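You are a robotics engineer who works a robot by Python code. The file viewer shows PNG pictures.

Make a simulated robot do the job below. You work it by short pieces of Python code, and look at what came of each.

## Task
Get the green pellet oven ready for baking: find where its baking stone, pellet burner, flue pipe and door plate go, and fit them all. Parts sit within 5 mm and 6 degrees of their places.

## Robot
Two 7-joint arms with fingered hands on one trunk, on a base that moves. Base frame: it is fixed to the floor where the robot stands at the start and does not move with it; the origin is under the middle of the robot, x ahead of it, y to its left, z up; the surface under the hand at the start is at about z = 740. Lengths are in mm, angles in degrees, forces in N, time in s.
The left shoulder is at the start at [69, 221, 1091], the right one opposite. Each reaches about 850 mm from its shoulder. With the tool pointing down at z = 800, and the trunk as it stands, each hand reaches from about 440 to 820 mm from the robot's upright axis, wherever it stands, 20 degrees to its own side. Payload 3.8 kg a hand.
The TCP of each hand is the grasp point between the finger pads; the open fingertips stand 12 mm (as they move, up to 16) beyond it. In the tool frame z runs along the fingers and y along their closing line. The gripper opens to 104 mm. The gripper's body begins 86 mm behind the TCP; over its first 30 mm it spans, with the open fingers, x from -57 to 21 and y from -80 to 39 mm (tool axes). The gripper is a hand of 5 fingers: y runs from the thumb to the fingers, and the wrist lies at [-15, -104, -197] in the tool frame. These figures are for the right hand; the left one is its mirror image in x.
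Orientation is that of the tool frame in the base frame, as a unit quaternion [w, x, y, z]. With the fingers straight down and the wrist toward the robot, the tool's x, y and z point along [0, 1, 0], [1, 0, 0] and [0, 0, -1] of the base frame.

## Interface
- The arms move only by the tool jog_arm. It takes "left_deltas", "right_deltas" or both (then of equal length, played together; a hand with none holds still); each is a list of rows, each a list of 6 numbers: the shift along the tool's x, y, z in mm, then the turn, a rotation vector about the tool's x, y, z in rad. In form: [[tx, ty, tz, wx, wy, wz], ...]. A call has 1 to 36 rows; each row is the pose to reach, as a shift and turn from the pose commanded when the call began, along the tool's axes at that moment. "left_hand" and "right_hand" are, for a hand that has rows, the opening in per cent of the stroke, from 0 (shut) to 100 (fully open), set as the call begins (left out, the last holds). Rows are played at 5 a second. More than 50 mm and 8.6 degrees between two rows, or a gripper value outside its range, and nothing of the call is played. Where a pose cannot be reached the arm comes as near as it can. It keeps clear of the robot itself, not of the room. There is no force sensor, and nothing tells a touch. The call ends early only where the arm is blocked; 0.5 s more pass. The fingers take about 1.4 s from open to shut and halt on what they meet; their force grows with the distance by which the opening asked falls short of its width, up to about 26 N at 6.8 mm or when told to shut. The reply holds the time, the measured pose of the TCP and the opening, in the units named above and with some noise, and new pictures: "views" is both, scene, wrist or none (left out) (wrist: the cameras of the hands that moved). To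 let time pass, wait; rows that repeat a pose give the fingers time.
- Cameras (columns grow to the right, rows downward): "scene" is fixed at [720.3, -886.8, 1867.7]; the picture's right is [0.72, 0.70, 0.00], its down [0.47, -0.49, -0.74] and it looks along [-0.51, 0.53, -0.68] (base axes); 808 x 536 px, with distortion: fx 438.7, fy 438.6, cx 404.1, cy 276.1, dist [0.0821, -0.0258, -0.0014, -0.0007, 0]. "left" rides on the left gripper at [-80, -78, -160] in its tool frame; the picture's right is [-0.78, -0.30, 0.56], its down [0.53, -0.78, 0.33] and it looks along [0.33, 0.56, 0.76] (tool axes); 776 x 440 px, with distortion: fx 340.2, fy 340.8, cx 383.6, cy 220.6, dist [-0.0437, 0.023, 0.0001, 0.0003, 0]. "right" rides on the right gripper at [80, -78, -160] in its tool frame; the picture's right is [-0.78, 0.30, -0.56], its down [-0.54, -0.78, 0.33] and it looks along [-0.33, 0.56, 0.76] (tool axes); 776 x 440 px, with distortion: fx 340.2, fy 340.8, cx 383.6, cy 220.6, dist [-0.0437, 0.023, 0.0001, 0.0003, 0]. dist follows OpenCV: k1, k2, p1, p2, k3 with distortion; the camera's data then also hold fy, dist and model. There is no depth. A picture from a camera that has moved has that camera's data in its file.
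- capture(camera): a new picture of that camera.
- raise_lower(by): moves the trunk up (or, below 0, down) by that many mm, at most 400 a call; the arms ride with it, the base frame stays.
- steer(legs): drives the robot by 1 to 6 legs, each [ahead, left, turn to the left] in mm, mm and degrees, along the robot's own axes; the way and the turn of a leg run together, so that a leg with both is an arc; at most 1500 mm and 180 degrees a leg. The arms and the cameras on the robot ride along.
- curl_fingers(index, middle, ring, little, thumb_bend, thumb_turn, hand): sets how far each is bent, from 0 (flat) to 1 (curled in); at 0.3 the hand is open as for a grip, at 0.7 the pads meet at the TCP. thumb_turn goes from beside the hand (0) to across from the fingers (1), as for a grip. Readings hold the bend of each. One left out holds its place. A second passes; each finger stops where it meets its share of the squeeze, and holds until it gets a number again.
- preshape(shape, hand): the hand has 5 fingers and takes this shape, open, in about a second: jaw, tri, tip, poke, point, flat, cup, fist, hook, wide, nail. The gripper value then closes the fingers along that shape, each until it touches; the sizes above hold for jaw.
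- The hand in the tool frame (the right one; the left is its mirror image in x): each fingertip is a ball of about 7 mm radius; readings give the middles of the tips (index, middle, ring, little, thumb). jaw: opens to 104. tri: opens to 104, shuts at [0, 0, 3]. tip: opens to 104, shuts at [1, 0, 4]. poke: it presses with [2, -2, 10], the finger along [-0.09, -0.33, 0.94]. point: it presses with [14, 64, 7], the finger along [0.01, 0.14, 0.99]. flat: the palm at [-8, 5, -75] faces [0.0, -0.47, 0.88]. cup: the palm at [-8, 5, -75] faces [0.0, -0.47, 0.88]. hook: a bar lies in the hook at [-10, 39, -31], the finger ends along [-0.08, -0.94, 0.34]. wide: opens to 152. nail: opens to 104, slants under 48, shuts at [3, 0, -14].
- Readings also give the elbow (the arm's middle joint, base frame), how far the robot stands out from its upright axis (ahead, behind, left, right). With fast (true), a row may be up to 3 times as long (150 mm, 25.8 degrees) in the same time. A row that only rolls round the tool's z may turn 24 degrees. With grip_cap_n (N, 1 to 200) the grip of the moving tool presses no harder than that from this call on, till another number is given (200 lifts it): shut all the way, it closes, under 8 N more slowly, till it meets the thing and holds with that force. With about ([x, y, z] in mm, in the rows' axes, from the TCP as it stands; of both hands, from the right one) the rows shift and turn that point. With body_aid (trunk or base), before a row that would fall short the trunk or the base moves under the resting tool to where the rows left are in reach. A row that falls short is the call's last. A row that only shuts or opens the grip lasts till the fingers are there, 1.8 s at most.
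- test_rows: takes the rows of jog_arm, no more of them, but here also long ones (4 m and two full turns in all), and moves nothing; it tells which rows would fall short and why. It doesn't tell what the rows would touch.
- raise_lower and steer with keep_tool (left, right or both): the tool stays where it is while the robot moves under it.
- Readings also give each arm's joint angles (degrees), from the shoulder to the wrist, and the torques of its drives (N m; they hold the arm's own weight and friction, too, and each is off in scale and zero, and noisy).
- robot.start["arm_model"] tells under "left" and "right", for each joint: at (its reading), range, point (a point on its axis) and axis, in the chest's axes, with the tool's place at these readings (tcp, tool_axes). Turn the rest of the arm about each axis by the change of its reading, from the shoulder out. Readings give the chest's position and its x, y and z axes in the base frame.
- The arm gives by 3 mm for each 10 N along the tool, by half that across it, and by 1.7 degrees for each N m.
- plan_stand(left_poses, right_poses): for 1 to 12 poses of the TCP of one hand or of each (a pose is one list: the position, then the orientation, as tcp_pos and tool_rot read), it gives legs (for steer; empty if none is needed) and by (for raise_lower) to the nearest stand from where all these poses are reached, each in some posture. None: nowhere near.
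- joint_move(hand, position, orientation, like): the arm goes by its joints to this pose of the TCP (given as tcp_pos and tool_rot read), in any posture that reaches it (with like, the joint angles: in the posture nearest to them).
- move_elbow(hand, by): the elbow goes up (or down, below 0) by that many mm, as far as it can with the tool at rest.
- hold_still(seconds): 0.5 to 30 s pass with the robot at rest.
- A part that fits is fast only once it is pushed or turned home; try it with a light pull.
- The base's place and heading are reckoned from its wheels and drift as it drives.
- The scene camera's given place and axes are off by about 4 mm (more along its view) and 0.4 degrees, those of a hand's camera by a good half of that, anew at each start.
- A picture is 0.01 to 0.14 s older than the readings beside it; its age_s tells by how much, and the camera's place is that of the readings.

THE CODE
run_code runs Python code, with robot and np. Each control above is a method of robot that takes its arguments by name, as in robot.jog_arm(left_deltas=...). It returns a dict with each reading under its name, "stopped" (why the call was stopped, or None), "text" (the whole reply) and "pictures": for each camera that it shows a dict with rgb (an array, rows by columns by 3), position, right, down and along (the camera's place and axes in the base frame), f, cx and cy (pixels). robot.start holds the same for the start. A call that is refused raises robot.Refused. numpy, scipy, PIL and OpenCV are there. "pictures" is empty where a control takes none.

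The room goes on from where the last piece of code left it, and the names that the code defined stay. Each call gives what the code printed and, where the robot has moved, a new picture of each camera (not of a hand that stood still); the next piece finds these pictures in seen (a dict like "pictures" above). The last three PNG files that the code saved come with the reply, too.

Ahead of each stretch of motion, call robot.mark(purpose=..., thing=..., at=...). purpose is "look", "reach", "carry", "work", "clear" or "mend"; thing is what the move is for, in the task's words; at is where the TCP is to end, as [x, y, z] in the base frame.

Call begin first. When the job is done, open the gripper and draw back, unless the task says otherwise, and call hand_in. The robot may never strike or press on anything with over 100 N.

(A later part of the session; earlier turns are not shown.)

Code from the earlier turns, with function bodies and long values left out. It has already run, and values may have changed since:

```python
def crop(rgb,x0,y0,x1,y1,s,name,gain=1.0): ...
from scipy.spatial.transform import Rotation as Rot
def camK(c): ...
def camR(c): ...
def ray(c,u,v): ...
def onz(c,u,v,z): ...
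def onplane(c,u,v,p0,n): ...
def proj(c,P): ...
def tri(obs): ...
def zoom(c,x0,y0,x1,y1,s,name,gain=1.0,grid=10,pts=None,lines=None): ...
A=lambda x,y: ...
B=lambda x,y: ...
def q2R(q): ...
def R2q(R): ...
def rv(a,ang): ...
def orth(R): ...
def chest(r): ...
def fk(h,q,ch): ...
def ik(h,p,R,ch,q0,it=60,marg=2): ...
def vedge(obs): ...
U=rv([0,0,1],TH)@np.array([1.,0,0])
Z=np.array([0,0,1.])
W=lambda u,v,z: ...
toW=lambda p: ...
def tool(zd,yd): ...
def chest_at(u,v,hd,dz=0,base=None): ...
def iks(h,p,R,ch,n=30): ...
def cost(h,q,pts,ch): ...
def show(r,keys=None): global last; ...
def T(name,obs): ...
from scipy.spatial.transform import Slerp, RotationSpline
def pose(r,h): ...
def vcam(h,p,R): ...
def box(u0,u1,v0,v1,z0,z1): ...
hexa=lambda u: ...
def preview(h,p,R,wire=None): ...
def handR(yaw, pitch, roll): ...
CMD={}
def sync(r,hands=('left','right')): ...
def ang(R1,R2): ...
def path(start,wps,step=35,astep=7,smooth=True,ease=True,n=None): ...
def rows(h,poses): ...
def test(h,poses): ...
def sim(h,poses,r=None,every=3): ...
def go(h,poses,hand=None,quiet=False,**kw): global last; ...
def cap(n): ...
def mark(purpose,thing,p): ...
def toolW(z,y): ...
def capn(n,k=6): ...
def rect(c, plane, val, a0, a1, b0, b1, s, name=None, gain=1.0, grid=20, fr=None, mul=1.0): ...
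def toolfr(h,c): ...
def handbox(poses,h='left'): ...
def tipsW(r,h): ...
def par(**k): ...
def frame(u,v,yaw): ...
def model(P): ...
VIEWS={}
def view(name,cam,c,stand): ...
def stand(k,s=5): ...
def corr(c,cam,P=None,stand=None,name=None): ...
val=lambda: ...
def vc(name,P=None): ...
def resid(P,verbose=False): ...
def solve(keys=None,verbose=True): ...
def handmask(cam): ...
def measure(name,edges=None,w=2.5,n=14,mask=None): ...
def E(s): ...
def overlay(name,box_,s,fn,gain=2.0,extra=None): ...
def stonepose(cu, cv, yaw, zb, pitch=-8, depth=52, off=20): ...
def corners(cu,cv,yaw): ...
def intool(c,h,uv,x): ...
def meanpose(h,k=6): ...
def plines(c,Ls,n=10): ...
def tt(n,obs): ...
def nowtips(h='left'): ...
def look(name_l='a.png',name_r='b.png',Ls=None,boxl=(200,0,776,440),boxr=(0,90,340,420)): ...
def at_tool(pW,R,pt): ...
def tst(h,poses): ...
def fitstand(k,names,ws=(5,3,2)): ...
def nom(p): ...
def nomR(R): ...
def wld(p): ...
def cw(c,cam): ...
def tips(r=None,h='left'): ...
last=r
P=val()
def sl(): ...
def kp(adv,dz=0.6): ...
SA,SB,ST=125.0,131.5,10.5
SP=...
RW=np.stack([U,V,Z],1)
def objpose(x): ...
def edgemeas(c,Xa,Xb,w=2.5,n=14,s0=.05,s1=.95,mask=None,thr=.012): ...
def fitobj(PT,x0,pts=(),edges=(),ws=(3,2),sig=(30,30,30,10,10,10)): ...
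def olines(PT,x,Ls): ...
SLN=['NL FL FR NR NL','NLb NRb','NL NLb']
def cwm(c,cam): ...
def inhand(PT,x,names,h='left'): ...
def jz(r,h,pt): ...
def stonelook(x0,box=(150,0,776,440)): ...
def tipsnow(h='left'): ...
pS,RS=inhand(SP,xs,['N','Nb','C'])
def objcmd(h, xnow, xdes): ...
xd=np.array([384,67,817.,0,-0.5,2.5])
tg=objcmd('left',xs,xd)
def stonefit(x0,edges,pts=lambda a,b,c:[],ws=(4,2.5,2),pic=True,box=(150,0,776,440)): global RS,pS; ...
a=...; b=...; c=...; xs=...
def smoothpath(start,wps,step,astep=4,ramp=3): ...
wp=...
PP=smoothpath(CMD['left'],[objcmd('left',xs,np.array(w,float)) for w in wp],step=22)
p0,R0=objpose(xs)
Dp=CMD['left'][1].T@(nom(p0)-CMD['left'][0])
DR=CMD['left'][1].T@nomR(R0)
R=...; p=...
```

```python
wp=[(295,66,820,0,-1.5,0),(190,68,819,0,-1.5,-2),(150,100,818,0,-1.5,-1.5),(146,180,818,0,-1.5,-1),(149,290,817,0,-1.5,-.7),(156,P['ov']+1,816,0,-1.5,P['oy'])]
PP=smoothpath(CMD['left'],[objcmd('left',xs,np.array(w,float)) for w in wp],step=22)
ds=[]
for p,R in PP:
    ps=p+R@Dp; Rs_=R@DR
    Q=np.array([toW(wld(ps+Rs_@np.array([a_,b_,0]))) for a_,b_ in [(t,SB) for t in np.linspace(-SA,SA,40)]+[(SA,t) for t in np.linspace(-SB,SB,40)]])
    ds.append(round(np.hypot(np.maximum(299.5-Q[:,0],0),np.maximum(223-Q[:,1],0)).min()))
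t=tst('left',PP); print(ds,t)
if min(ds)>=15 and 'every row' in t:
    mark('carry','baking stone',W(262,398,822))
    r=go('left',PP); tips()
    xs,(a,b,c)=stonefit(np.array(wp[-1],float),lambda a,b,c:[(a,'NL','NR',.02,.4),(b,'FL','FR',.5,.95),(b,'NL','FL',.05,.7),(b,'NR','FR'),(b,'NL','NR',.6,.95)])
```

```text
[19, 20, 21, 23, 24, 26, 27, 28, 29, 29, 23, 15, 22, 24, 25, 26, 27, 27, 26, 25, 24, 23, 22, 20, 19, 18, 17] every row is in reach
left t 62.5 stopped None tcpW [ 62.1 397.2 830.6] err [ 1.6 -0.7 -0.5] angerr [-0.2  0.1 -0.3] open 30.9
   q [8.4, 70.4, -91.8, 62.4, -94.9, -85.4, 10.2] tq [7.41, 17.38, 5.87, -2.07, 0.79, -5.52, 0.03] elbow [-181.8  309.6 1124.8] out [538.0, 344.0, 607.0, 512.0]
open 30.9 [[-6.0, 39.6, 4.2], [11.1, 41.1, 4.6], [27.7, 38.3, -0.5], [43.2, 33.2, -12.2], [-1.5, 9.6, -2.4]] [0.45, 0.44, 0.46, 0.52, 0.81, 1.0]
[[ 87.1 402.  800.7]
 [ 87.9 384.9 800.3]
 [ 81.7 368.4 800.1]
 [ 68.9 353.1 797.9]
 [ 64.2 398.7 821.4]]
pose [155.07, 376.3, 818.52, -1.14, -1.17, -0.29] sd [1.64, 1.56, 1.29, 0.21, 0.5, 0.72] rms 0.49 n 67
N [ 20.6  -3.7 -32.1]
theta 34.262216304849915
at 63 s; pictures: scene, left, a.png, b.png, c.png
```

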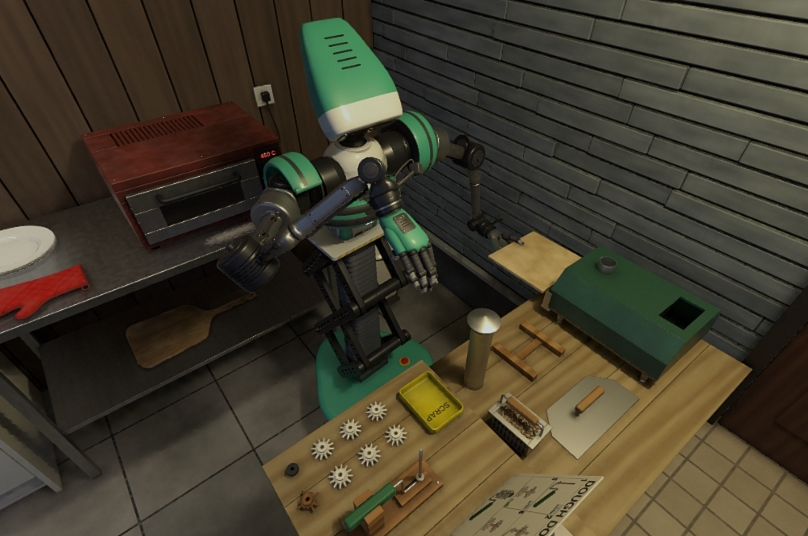

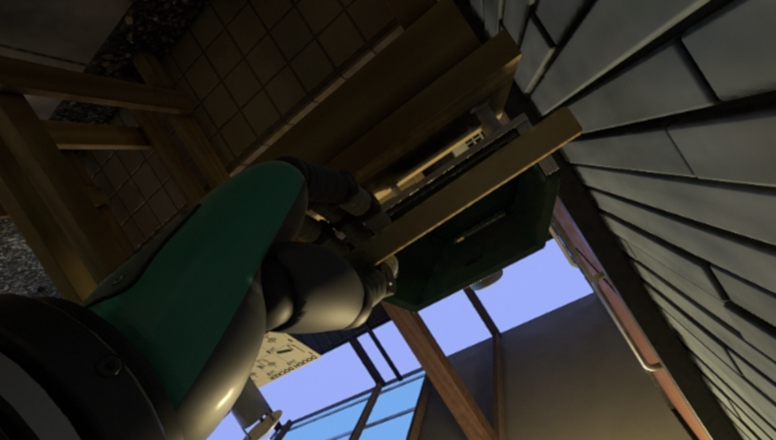

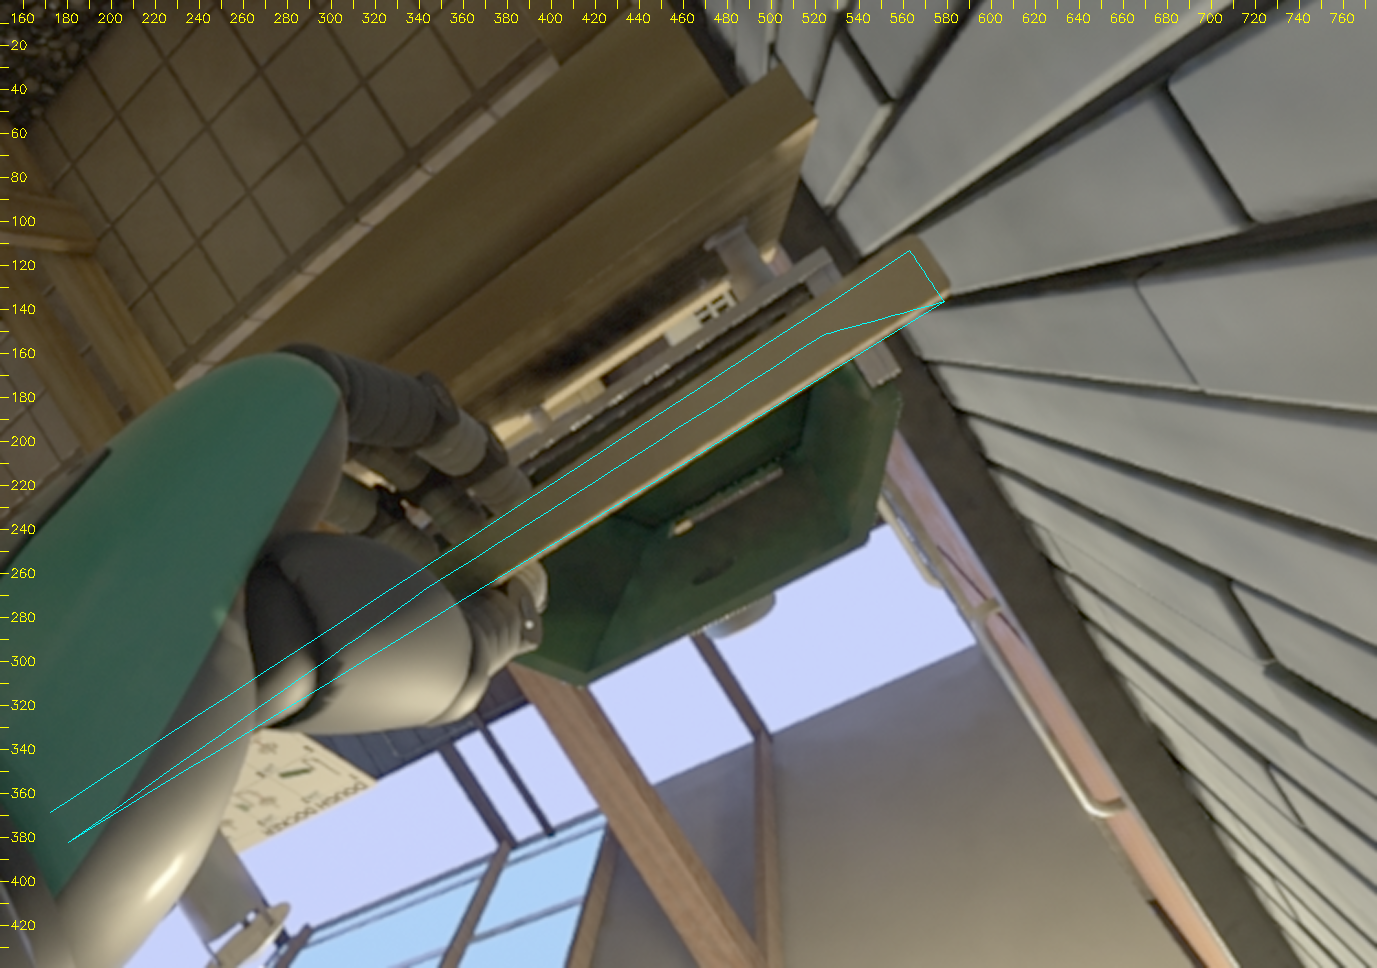

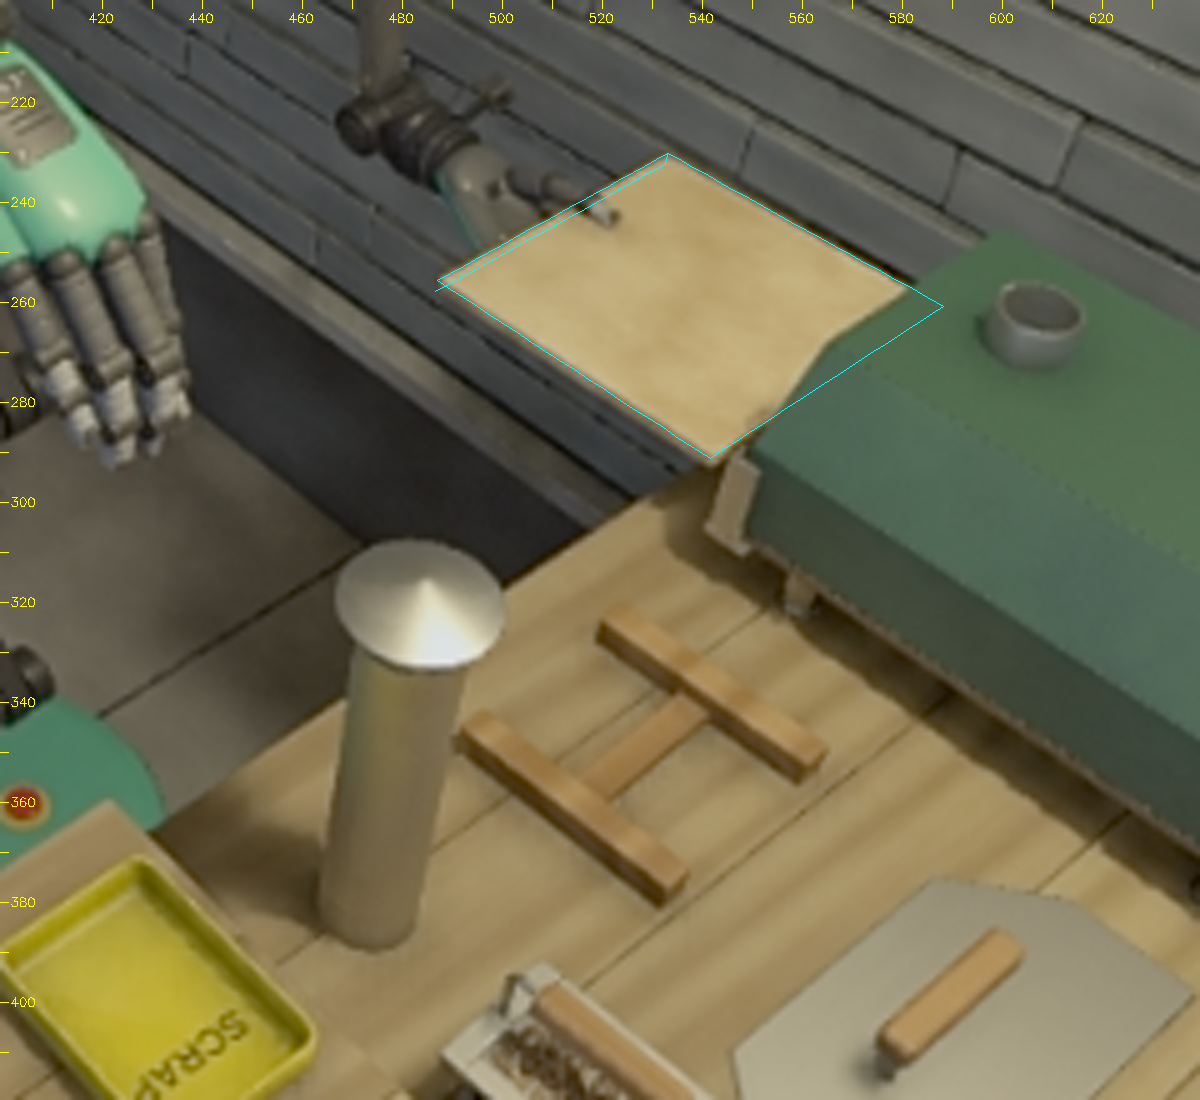

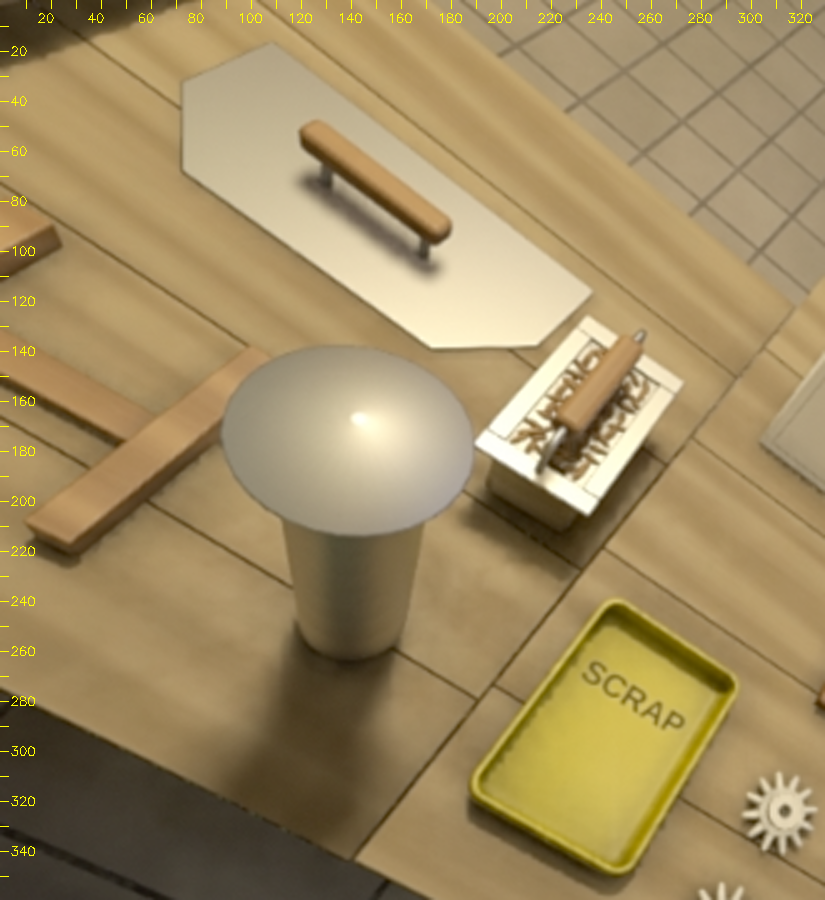

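```python
cl11=capn('left',12); cs11=capn('scene',16)
a=cwm(cl11,'left'); b=cwm(cs11,'scene')
view('l11','left',cl11,2)
VIEWS['l11']['edges']=E('tL-tR-.02-.45 ledgeBL-ledgeBR-.02-.6 roofFL-roofFR eaveFL-roofFL eaveFR-roofFR goBL-goTL-.75-.98')
for w in (3,2):
    measure('l11',w=w); solve([f'l11_{a_}{i}' for a_ in 'tr' for i in range(3)],verbose=False)
print({k:round(v,2) for k,v in val().items() if k.startswith('l11')})
overlay('l11',(370,40,610,320),4.2,'a.png',extra=E('giBL-giTL giBR-giTR floorL-floorR floorL-ieaveL floorR-ieaveR ledgeTL-ledgeTR'))
zoom(b,480,220,600,320,11,'b.png',1.3,lines=plines(b,olines(SP,xs,['NL FL FR NR NL']),20))
```

```text
{'l11_t0': -0.05, 'l11_r0': -0.09, 'l11_t1': 0.19, 'l11_r1': 0.02, 'l11_t2': -0.13, 'l11_r2': -0.04}
at 63 s; pictures: a.png, b.png
```

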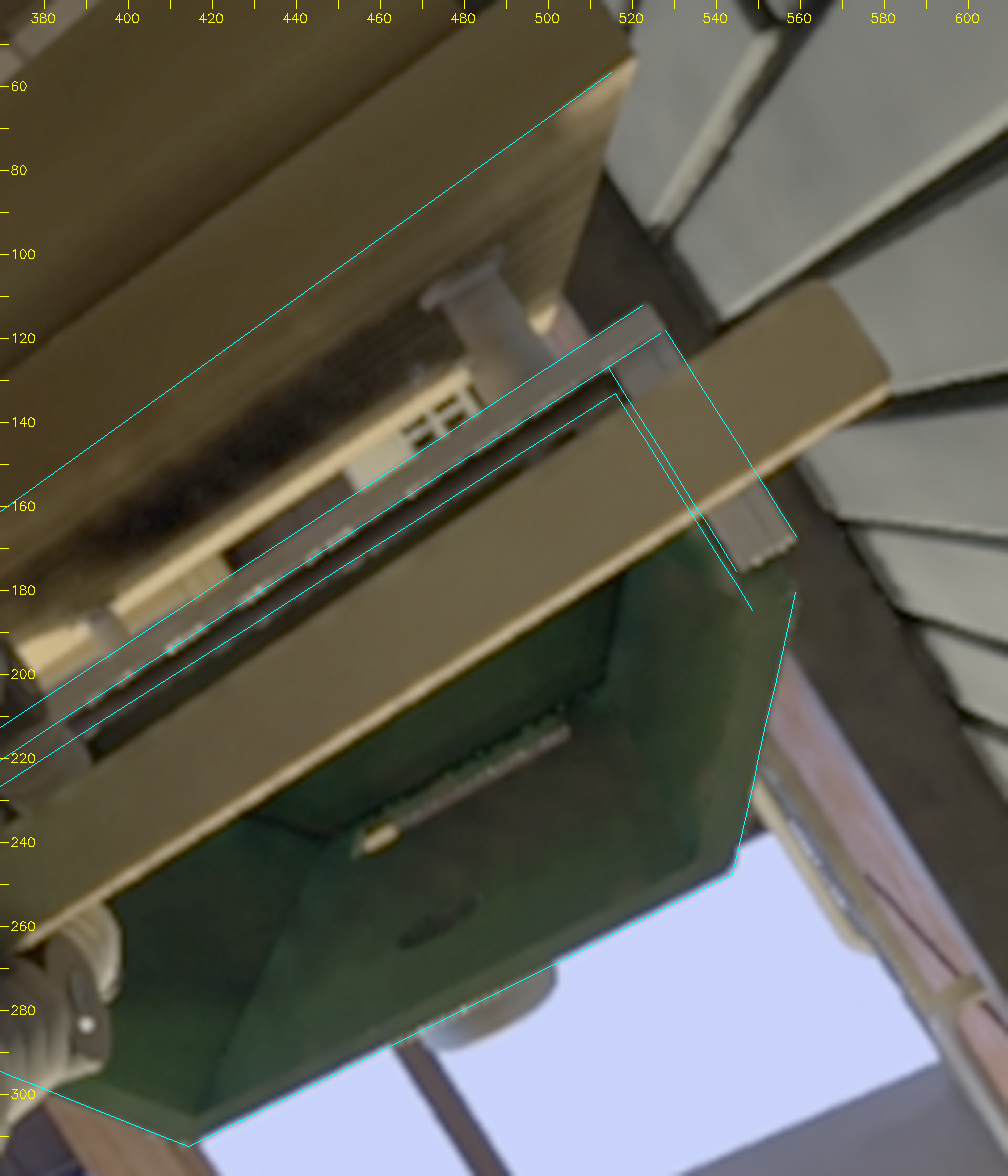

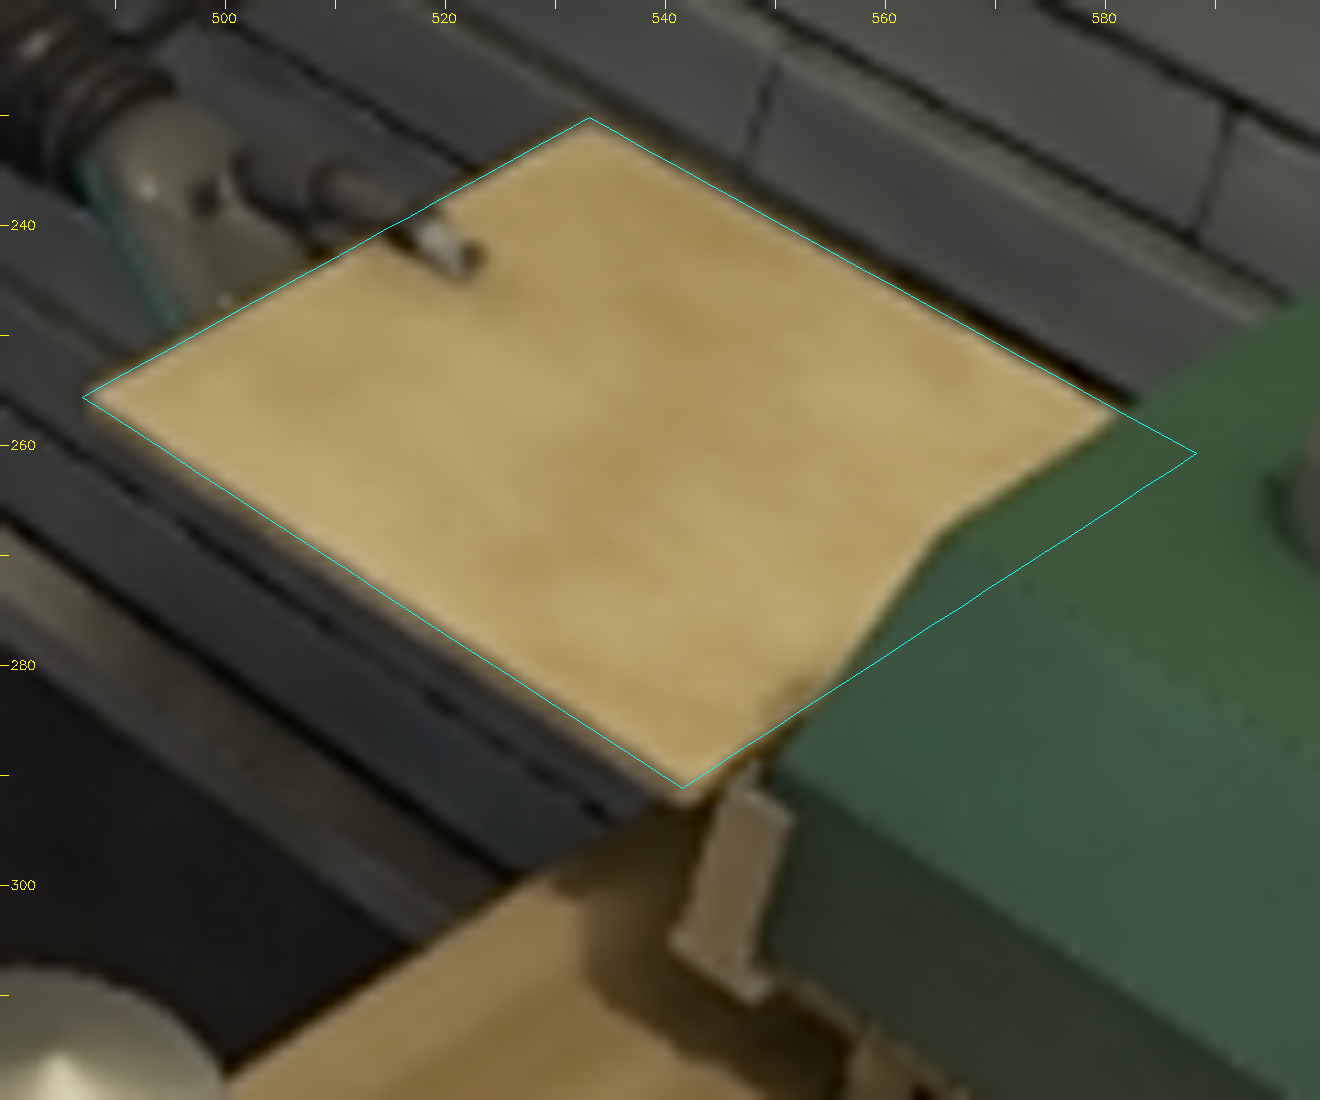

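```python
a=vc('l11'); a['mask']=handmask('left')
SP['NLm']=(-SA,SB,-ST/2)
ed=lambda a,b:[(a,'NL','NR',.02,.4),(a,'NL','NLb',.25,.75),(b,'FL','FR',.82,.97),(b,'NL','FL',.05,.8),(b,'NR','FR'),(b,'NL','NR',.03,.3),(b,'NL','NR',.6,.95)]
x0=np.array([156,377,818.5,-1,-1.3,-.4])
xs=fitobj(SP,x0,[(a,'NL',582.7,134),(a,'NLb',566,105.5)],ed(a,b),ws=(2,1.5),sig=(5,5,5,3,1,3))
pS,RS=inhand(SP,xs,['N']); print('theta',np.degrees(np.arctan2(RS[1,0],RS[2,0])))
def inoven(PT,x,names):
    P=val(); p,R=objpose(x); o=W(P['ou'],P['ov'],0); Ro=rv(Z,P['oy'])@RW
    for n in names: print(n,Ro.T@(p+R@np.array(PT[n],float)-o))
inoven(SP,xs,['FLb','FRb','NLb','NRb']); print(P['wi'],P['gi'],P['zf'])
zoom(a,370,40,610,320,4.2,'a.png',2.0,lines=plines(a,olines(SP,xs,['NL NR','NLb NRb','NL NLb FLb FRb']),30))
```

```text
pose [155.28, 378.39, 817.19, -1.27, -0.68, -0.45] sd [0.71, 0.48, 0.58, 0.2, 0.27, 0.32] rms 0.44 n 102
N [ 18.2  -3.5 -32.1]
theta 34.74987047031096
FLb [-32.  131.1 805.3]
FRb [ -32.  -131.8  811.1]
NLb [-282.   131.   802.3]
NRb [-282.  -131.9  808.1]
134.87976825724039 135.96440801884228 797.4413526941012
at 63 s; pictures: a.png
```

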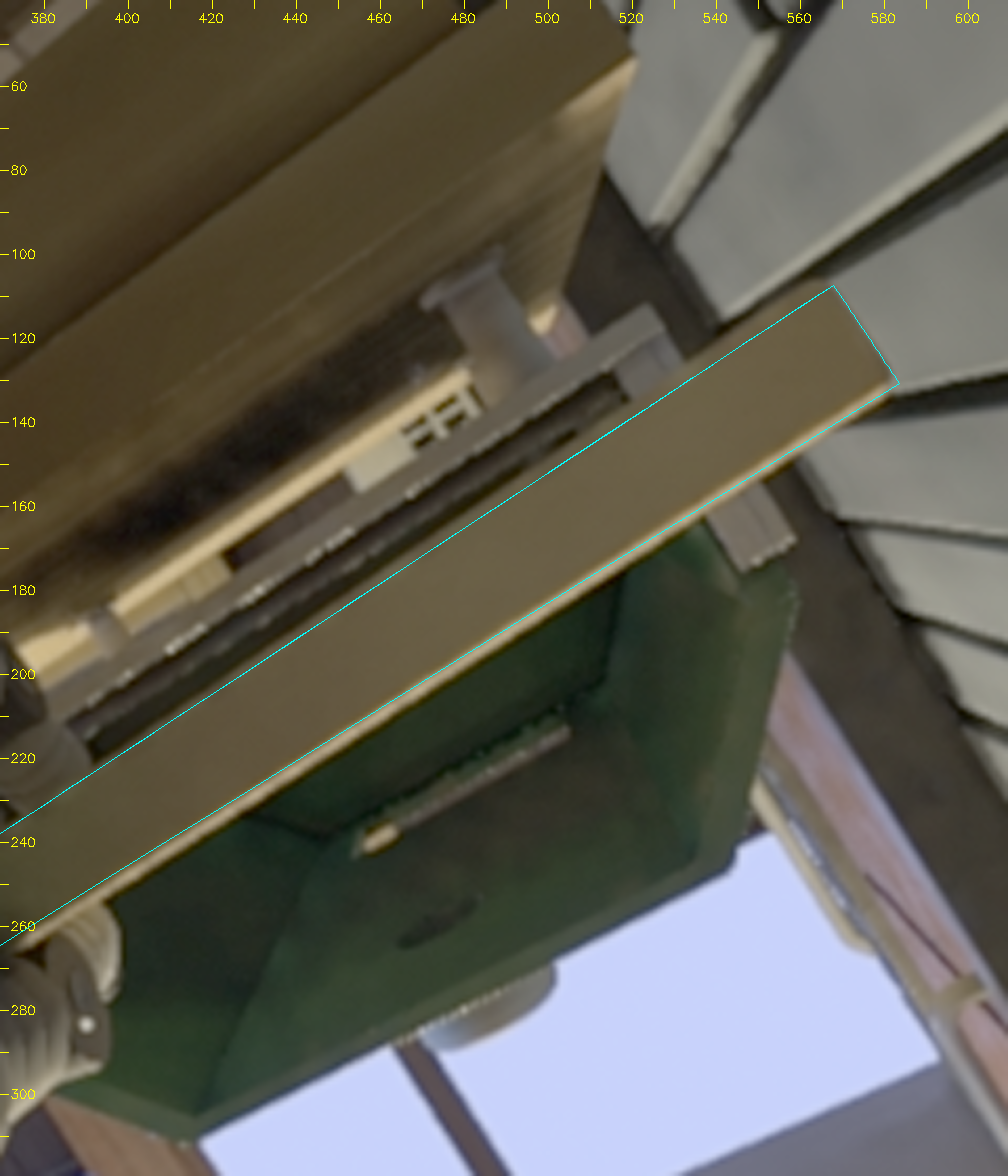

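```python
def ovx(a_,b_,z,roll=0,pitch=0,yaw=0):
    P=val(); return np.r_[toW(frame(P['ou'],P['ov'],P['oy'])(a_,b_,z)),roll,pitch,P['oy']+yaw]
t1=ovx(-125-22,0,817,0,-.6); t2=ovx(-125+25,0,817,0,-.6)
PP=path(CMD['left'],[objcmd('left',xs,t1),objcmd('left',xs,t2)],step=9,astep=1.2)
r=go('left',PP); tips()
def stonefit2(x0,ed,pts=lambda a,b:[],ws=(3,2,1.5),sig=(3,3,3,2,.7,1)):
    global pS,RS
    a,b=cwm(capn('left',8),'left'),cwm(capn('scene',10),'scene')
    x=fitobj(SP,x0,pts(a,b),ed(a,b),ws=ws,sig=sig); pS,RS=inhand(SP,x,['N']); print('theta',np.degrees(np.arctan2(RS[1,0],RS[2,0])))
    inoven(SP,x,['FLb','FRb','NLb','NRb'])
    zoom(a,300,0,700,400,3,'a.png',2.0,lines=plines(a,olines(SP,x,['NL NR','NLb NRb','NL NLb']),30)); zoom(b,480,220,620,330,8,'b.png',1.3,lines=plines(b,olines(SP,x,['NL FL FR NR NL']),20))
    return x,a,b
xs,a,b=stonefit2(t2,lambda a,b:[(a,'NL','NR',.02,.4),(a,'NL','NLb',.25,.75),(b,'NL','FL',.05,.55),(b,'NR','FR',.05,.8),(b,'NL','NR',.03,.3),(b,'NL','NR',.6,.95)],lambda a,b:[(a,'NL',583,132)])
```

```text
left t 64.5 stopped None tcpW [120.6 396.8 832.1] err [ 2.8 -0.4  0.6] angerr [ 0.1  0.3 -0.5] open 30.9
   q [14.2, 68.6, -89.5, 60.3, -97.2, -77.7, 9.8] tq [10.11, 17.06, 7.36, -2.12, 0.89, -5.41, 0.08] elbow [-163.2  307.3 1116.5] out [539.0, 344.0, 605.0, 512.0]
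open 30.9 [[-6.0, 39.6, 4.2], [12.1, 40.9, 4.1], [26.4, 38.6, -0.1], [43.2, 33.2, -12.2], [-1.5, 9.6, -2.4]] [0.45, 0.44, 0.46, 0.52, 0.81, 1.0]
[[145.4 402.5 802.2]
 [145.6 384.3 801.2]
 [140.5 370.2 800.7]
 [127.  353.7 798.2]
 [122.5 398.7 822.9]]
pose [213.88, 377.02, 816.24, -0.03, -0.03, -0.89] sd [0.74, 0.69, 0.9, 0.16, 0.43, 0.4] rms 0.37 n 90
N [ 18.2  -4.7 -31.4]
theta 35.386990863097445
FLb [ 27.4 129.6 805.7]
FRb [  25.5 -133.4  805.9]
NLb [-222.6  131.4  805.6]
NRb [-224.5 -131.6  805.7]
at 64 s; pictures: scene, left, a.png, b.png
```

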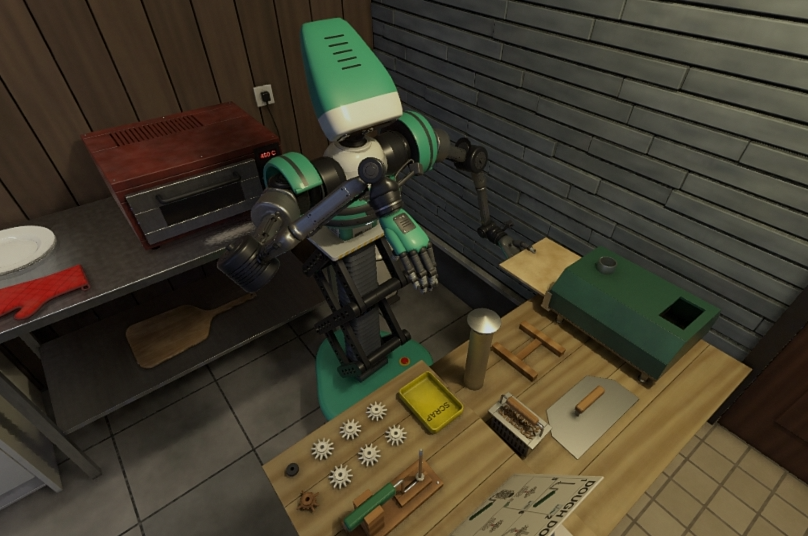

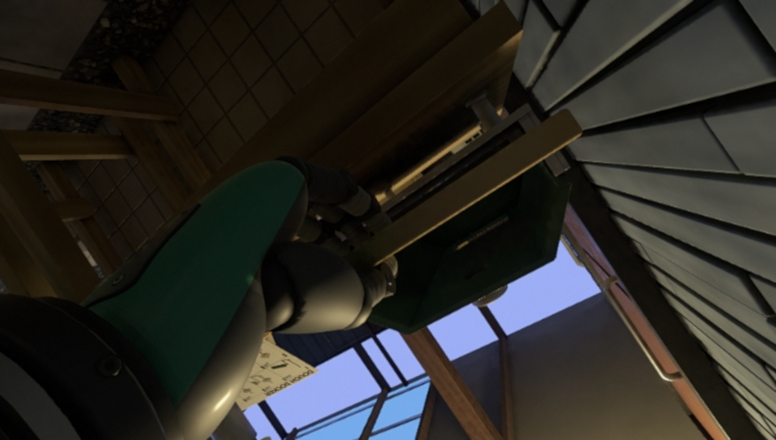

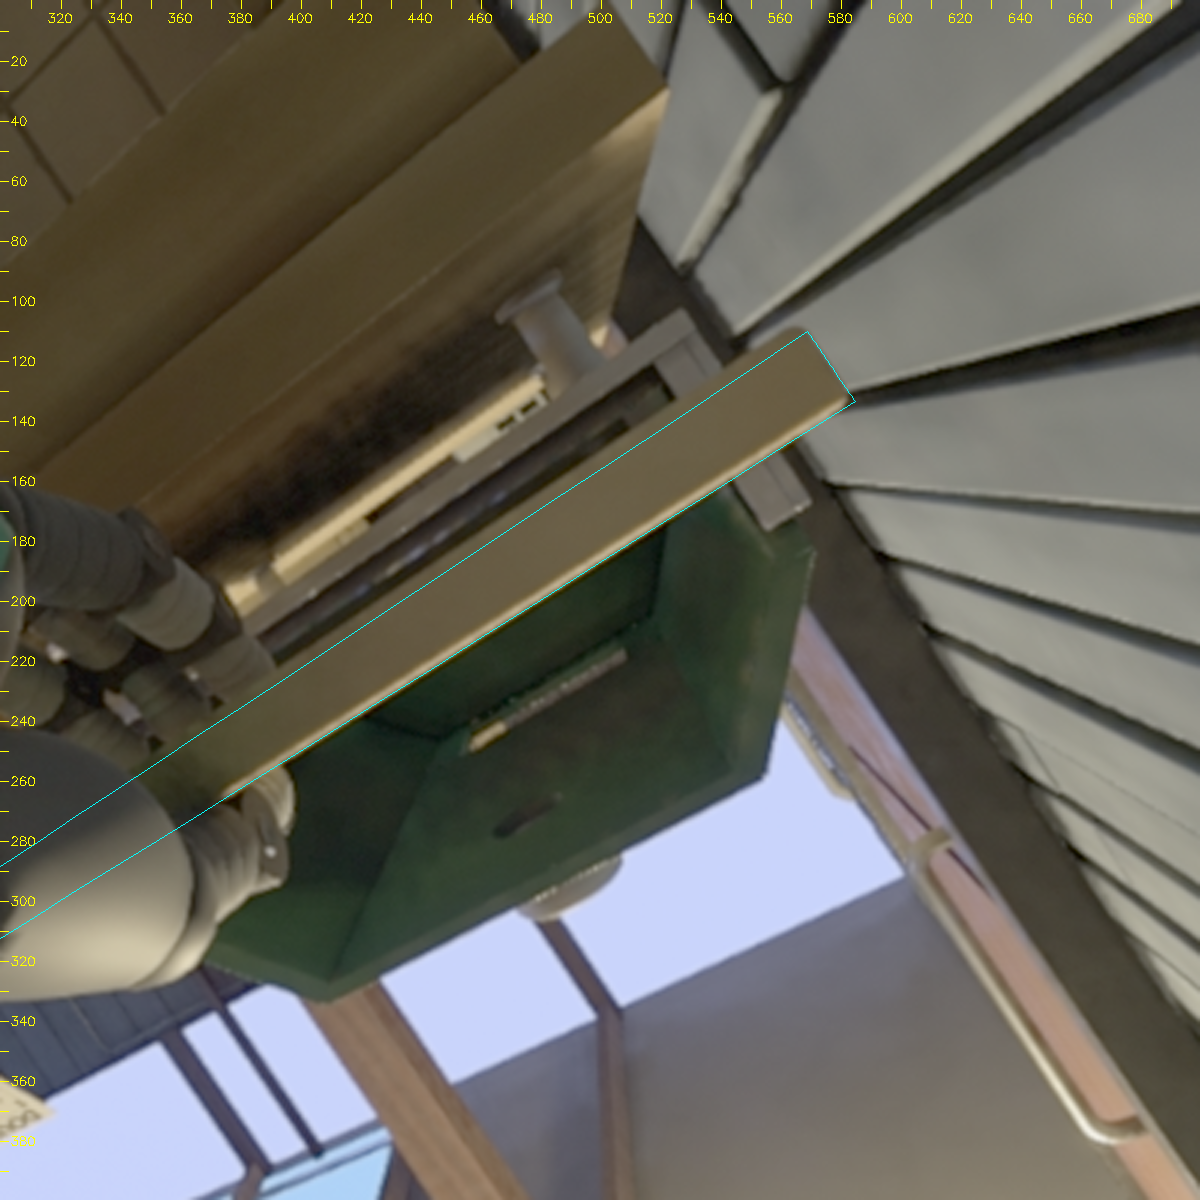

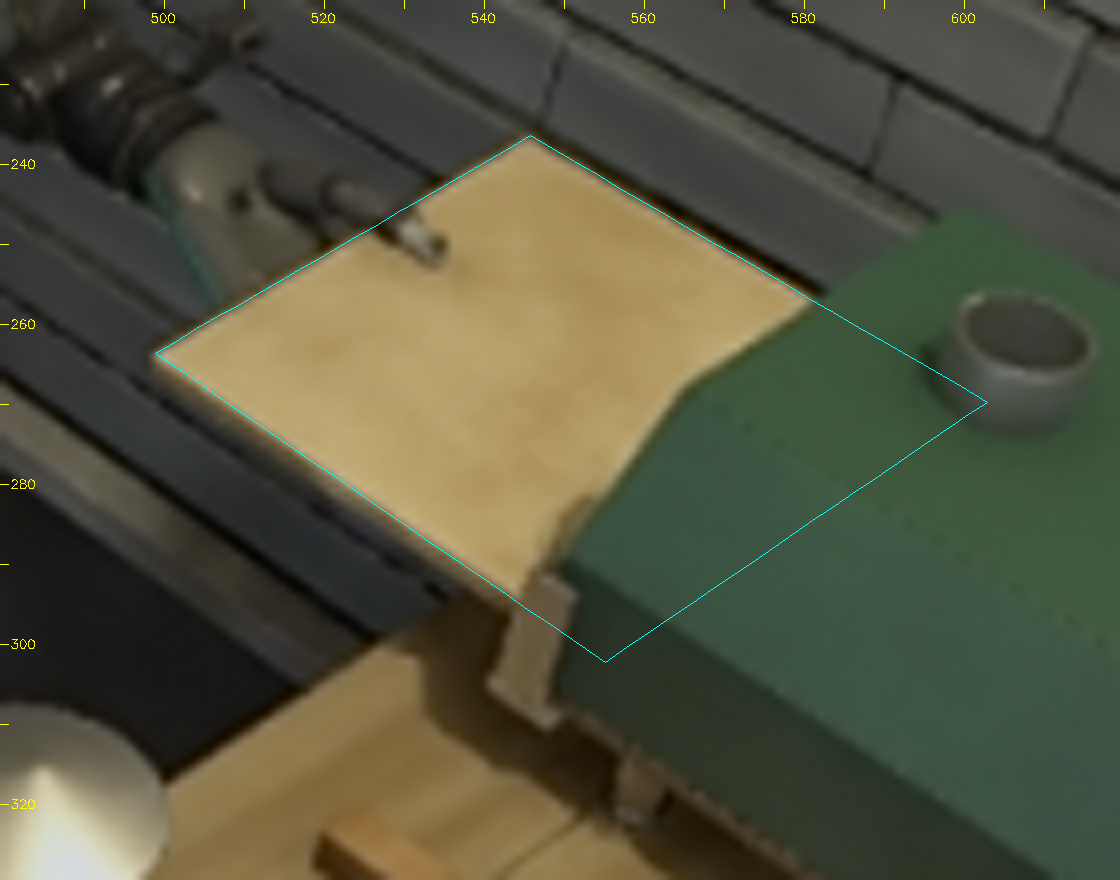

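```python
t1=ovx(30,0,816,0,-.3,.1); t2=ovx(39.5,0,809.5,0,0,.1)
PP=smoothpath(CMD['left'],[objcmd('left',xs,t1),objcmd('left',xs,t2)],step=15,ramp=2)
r=go('left',PP); tips()
xs,a,b=stonefit2(t2,lambda a,b:[(a,'NL','NR',.02,.4),(a,'NL','NLb',.25,.75),(b,'NR','FR',.03,.25),(b,'NL','NR',.03,.3),(b,'NL','NR',.6,.95)],lambda a,b:[(a,'NL',583,132)])
```

```text
left t 67.5 stopped None tcpW [257.8 394.5 824.4] err [ 2.2 -1.5 -0.4] angerr [-0.1 -0.2 -0.1] open 31.4
   q [31.6, 54.8, -93.8, 41.6, -98.9, -64.8, 17.0] tq [16.0, 14.04, 7.9, -2.91, 1.47, -5.33, 0.11] elbow [ -98.   269.9 1079.1] out [539.0, 344.0, 596.0, 513.0]
open 31.4 [[-6.0, 39.6, 4.2], [12.1, 42.1, 3.5], [26.4, 38.6, -0.1], [43.2, 33.2, -12.2], [-0.9, 10.0, -3.2]] [0.45, 0.44, 0.46, 0.52, 0.81, 1.0]
[[282.8 400.6 794.7]
 [283.5 382.5 792.4]
 [278.4 368.2 793.3]
 [265.2 351.5 790.7]
 [259.4 395.9 814.4]]
pose [353.06, 377.22, 809.67, -0.15, 0.12, 0.14] sd [0.65, 0.71, 1.37, 0.19, 0.62, 0.4] rms 0.38 n 66
N [ 18.5  -5.  -31.5]
theta 35.87339632387081
FLb [164.2 133.1 798.6]
FRb [ 167.  -129.9  799.3]
NLb [-85.8 130.5 799.1]
NRb [ -83.  -132.5  799.8]
at 67 s; pictures: scene, left, a.png, b.png
```

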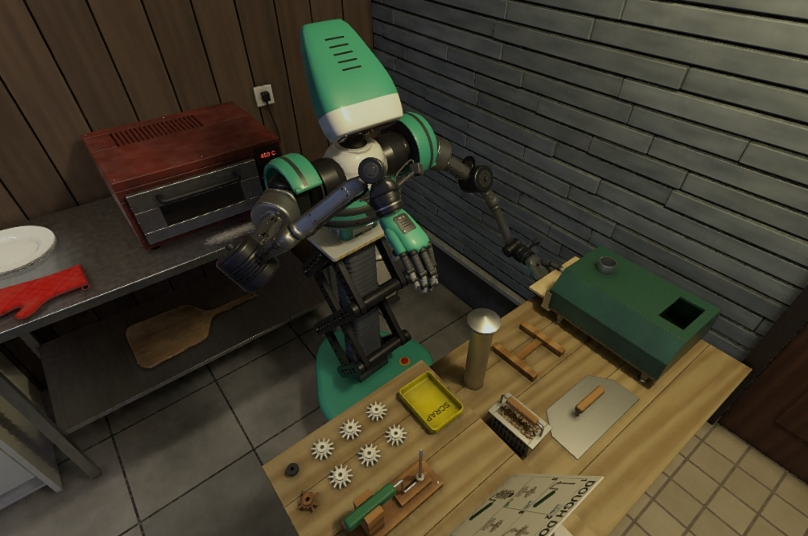

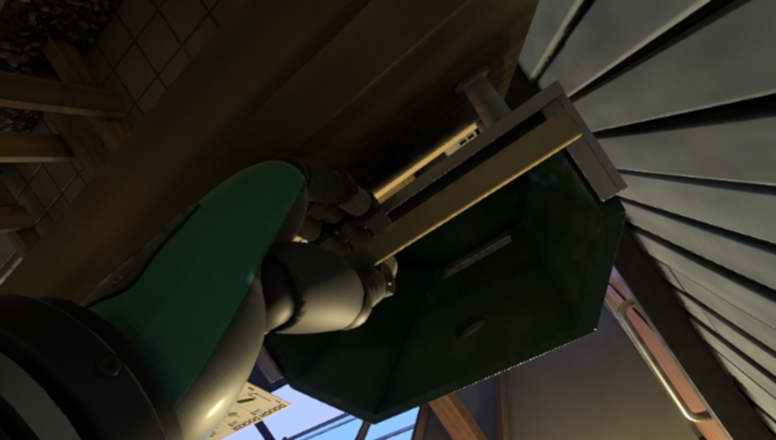

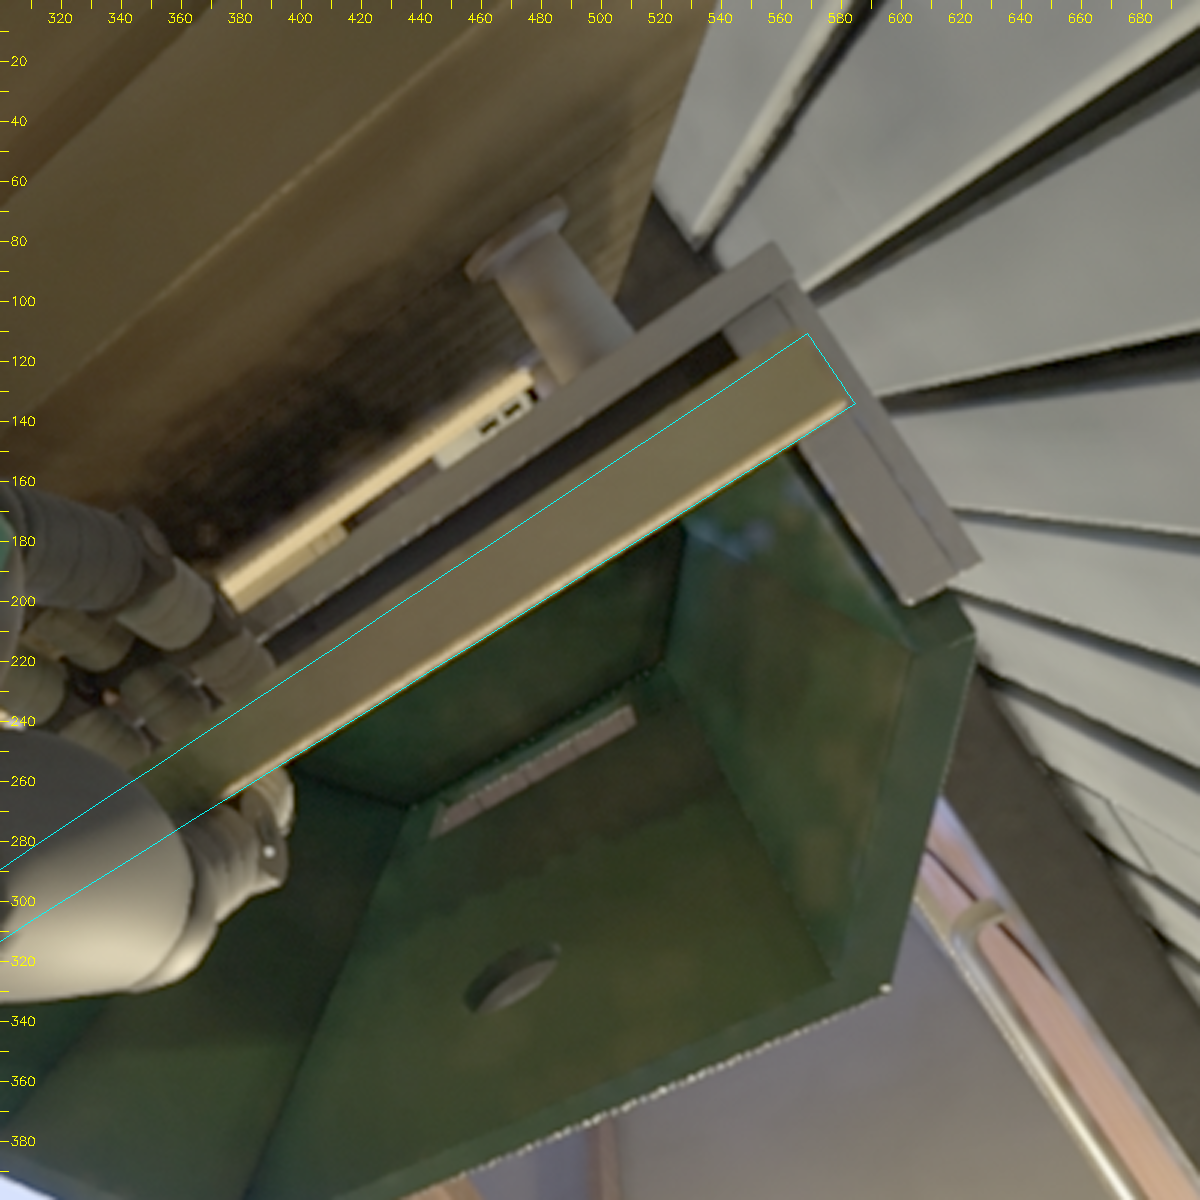

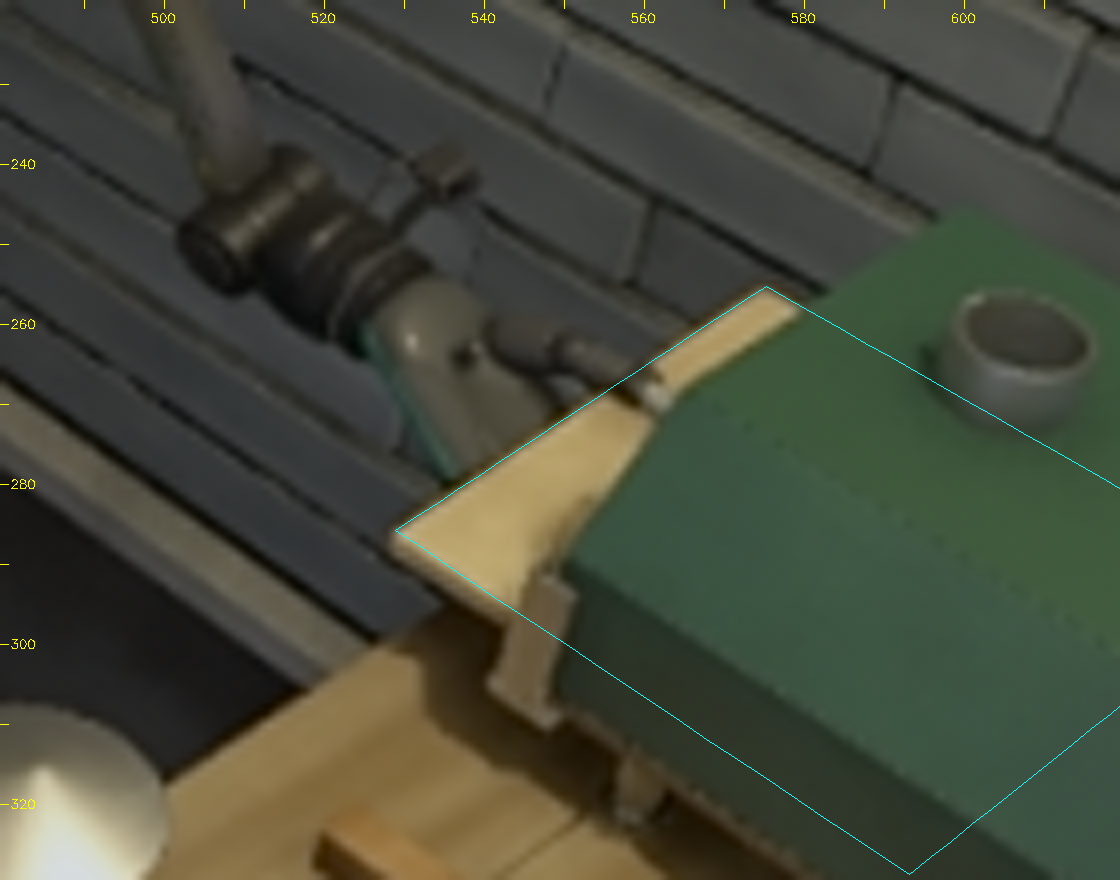

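```python
oU=nomR(rv(Z,P['oy']))@U; oV=np.cross(Z,oU); oF=frame(P['ou'],P['ov'],P['oy'])
TP=np.array([11,40,3.]); tp0=CMD['left'][0]+CMD['left'][1]@TP
R6=rv(oV,3.5)@CMD['left'][1]
r=go('left',path(CMD['left'],[(at_tool(tp0-Z*4.5,R6,TP),R6)],n=3)); tips()
mark('clear','baking stone',W(190,395,820))
R7=rv(oV,7)@R6; p7=at_tool(tp0-Z*5-oU*1,R7,TP)
r=go('left',path(CMD['left'],[(p7,R7)],n=5),hand=75); tips()
```

```text
left t 68.5 stopped None tcpW [259.  395.8 824.7] err [ 1.5 -0.2  2.9] angerr [-0.3 -1.2  0.1] open 30.1
   q [32.6, 57.6, -94.1, 46.1, -98.9, -61.4, 15.7] tq [11.8, 11.29, 5.82, -0.84, 0.47, -3.43, 0.03] elbow [-101.1  278.  1086.1] out [538.0, 344.0, 595.0, 514.0]
open 30.1 [[-5.9, 39.5, 4.2], [12.1, 39.9, 3.7], [26.4, 38.6, -0.1], [43.2, 33.2, -12.2], [-0.9, 10.0, -3.2]] [0.45, 0.44, 0.46, 0.52, 0.81, 1.0]
[[282.7 401.9 794. ]
 [282.3 383.9 793.6]
 [278.3 369.6 792.7]
 [265.1 352.9 790.7]
 [260.2 397.2 814.6]]
left t 70.7 stopped None tcpW [261.2 395.2 824.5] err [ 0.6 -0.8  0.5] angerr [ 0.  -0.1 -0.1] open 80.5
   q [35.4, 65.1, -94.8, 57.4, -99.6, -51.0, 12.8] tq [7.95, 10.23, 3.71, -1.25, 0.15, -0.86, 0.03] elbow [-109.4  300.2 1119.9] out [537.0, 344.0, 594.0, 515.0]
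open 80.5 [[-5.5, 48.5, 4.1], [11.0, 50.8, 4.2], [26.9, 49.3, 0.2], [42.0, 48.1, -14.5], [-0.7, -46.7, 3.0]] [0.38, 0.36, 0.38, 0.4, 0.41, 0.98]
[[284.  400.9 782.4]
 [284.9 384.3 780.4]
 [280.5 368.5 780.2]
 [266.6 353.5 775.1]
 [242.3 397.  868. ]]
at 71 s; pictures: scene, left
```

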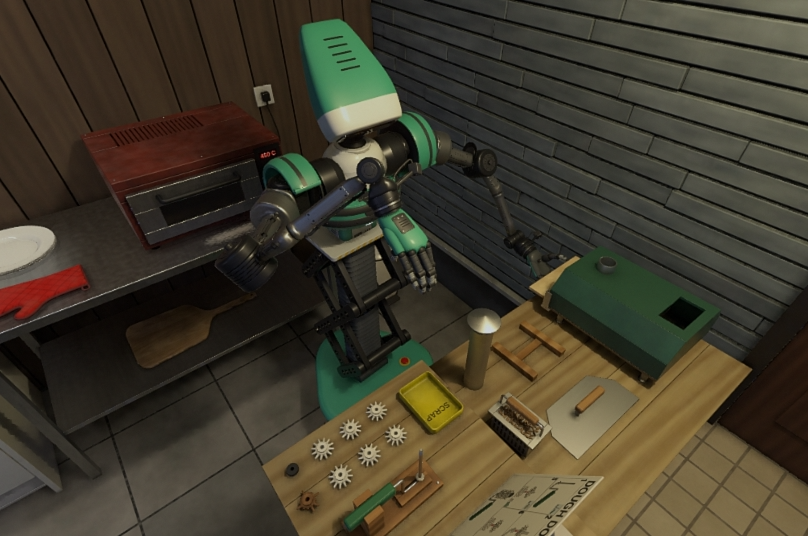

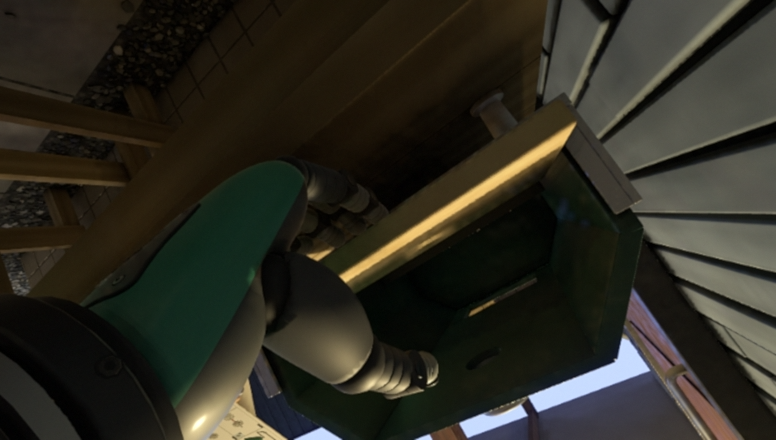

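```python
tipsnow()
a,b=cwm(capn('left',8),'left'),cwm(capn('scene',10),'scene')
xg=ovx(40,0,808)
zoom(a,250,0,700,420,3,'a.png',2.0,lines=plines(a,olines(SP,xg,['NL NR','NLb NRb','NL NLb']),30)); zoom(b,480,220,620,330,8,'b.png',1.3,lines=plines(b,olines(SP,xg,['NL FL FR NR NL']),20))
```

```text
tool [[-7.0, 49.0, 6.0], [10.0, 51.0, 5.0], [26.0, 49.0, 2.0], [41.0, 48.0, -12.0], [-1.0, -47.0, 5.0]] W [[285.0, 401.0, 782.0], [285.0, 384.0, 780.0], [281.0, 369.0, 780.0], [268.0, 354.0, 775.0], [243.0, 396.0, 868.0]]
at 71 s; pictures: scene, a.png, b.png
```

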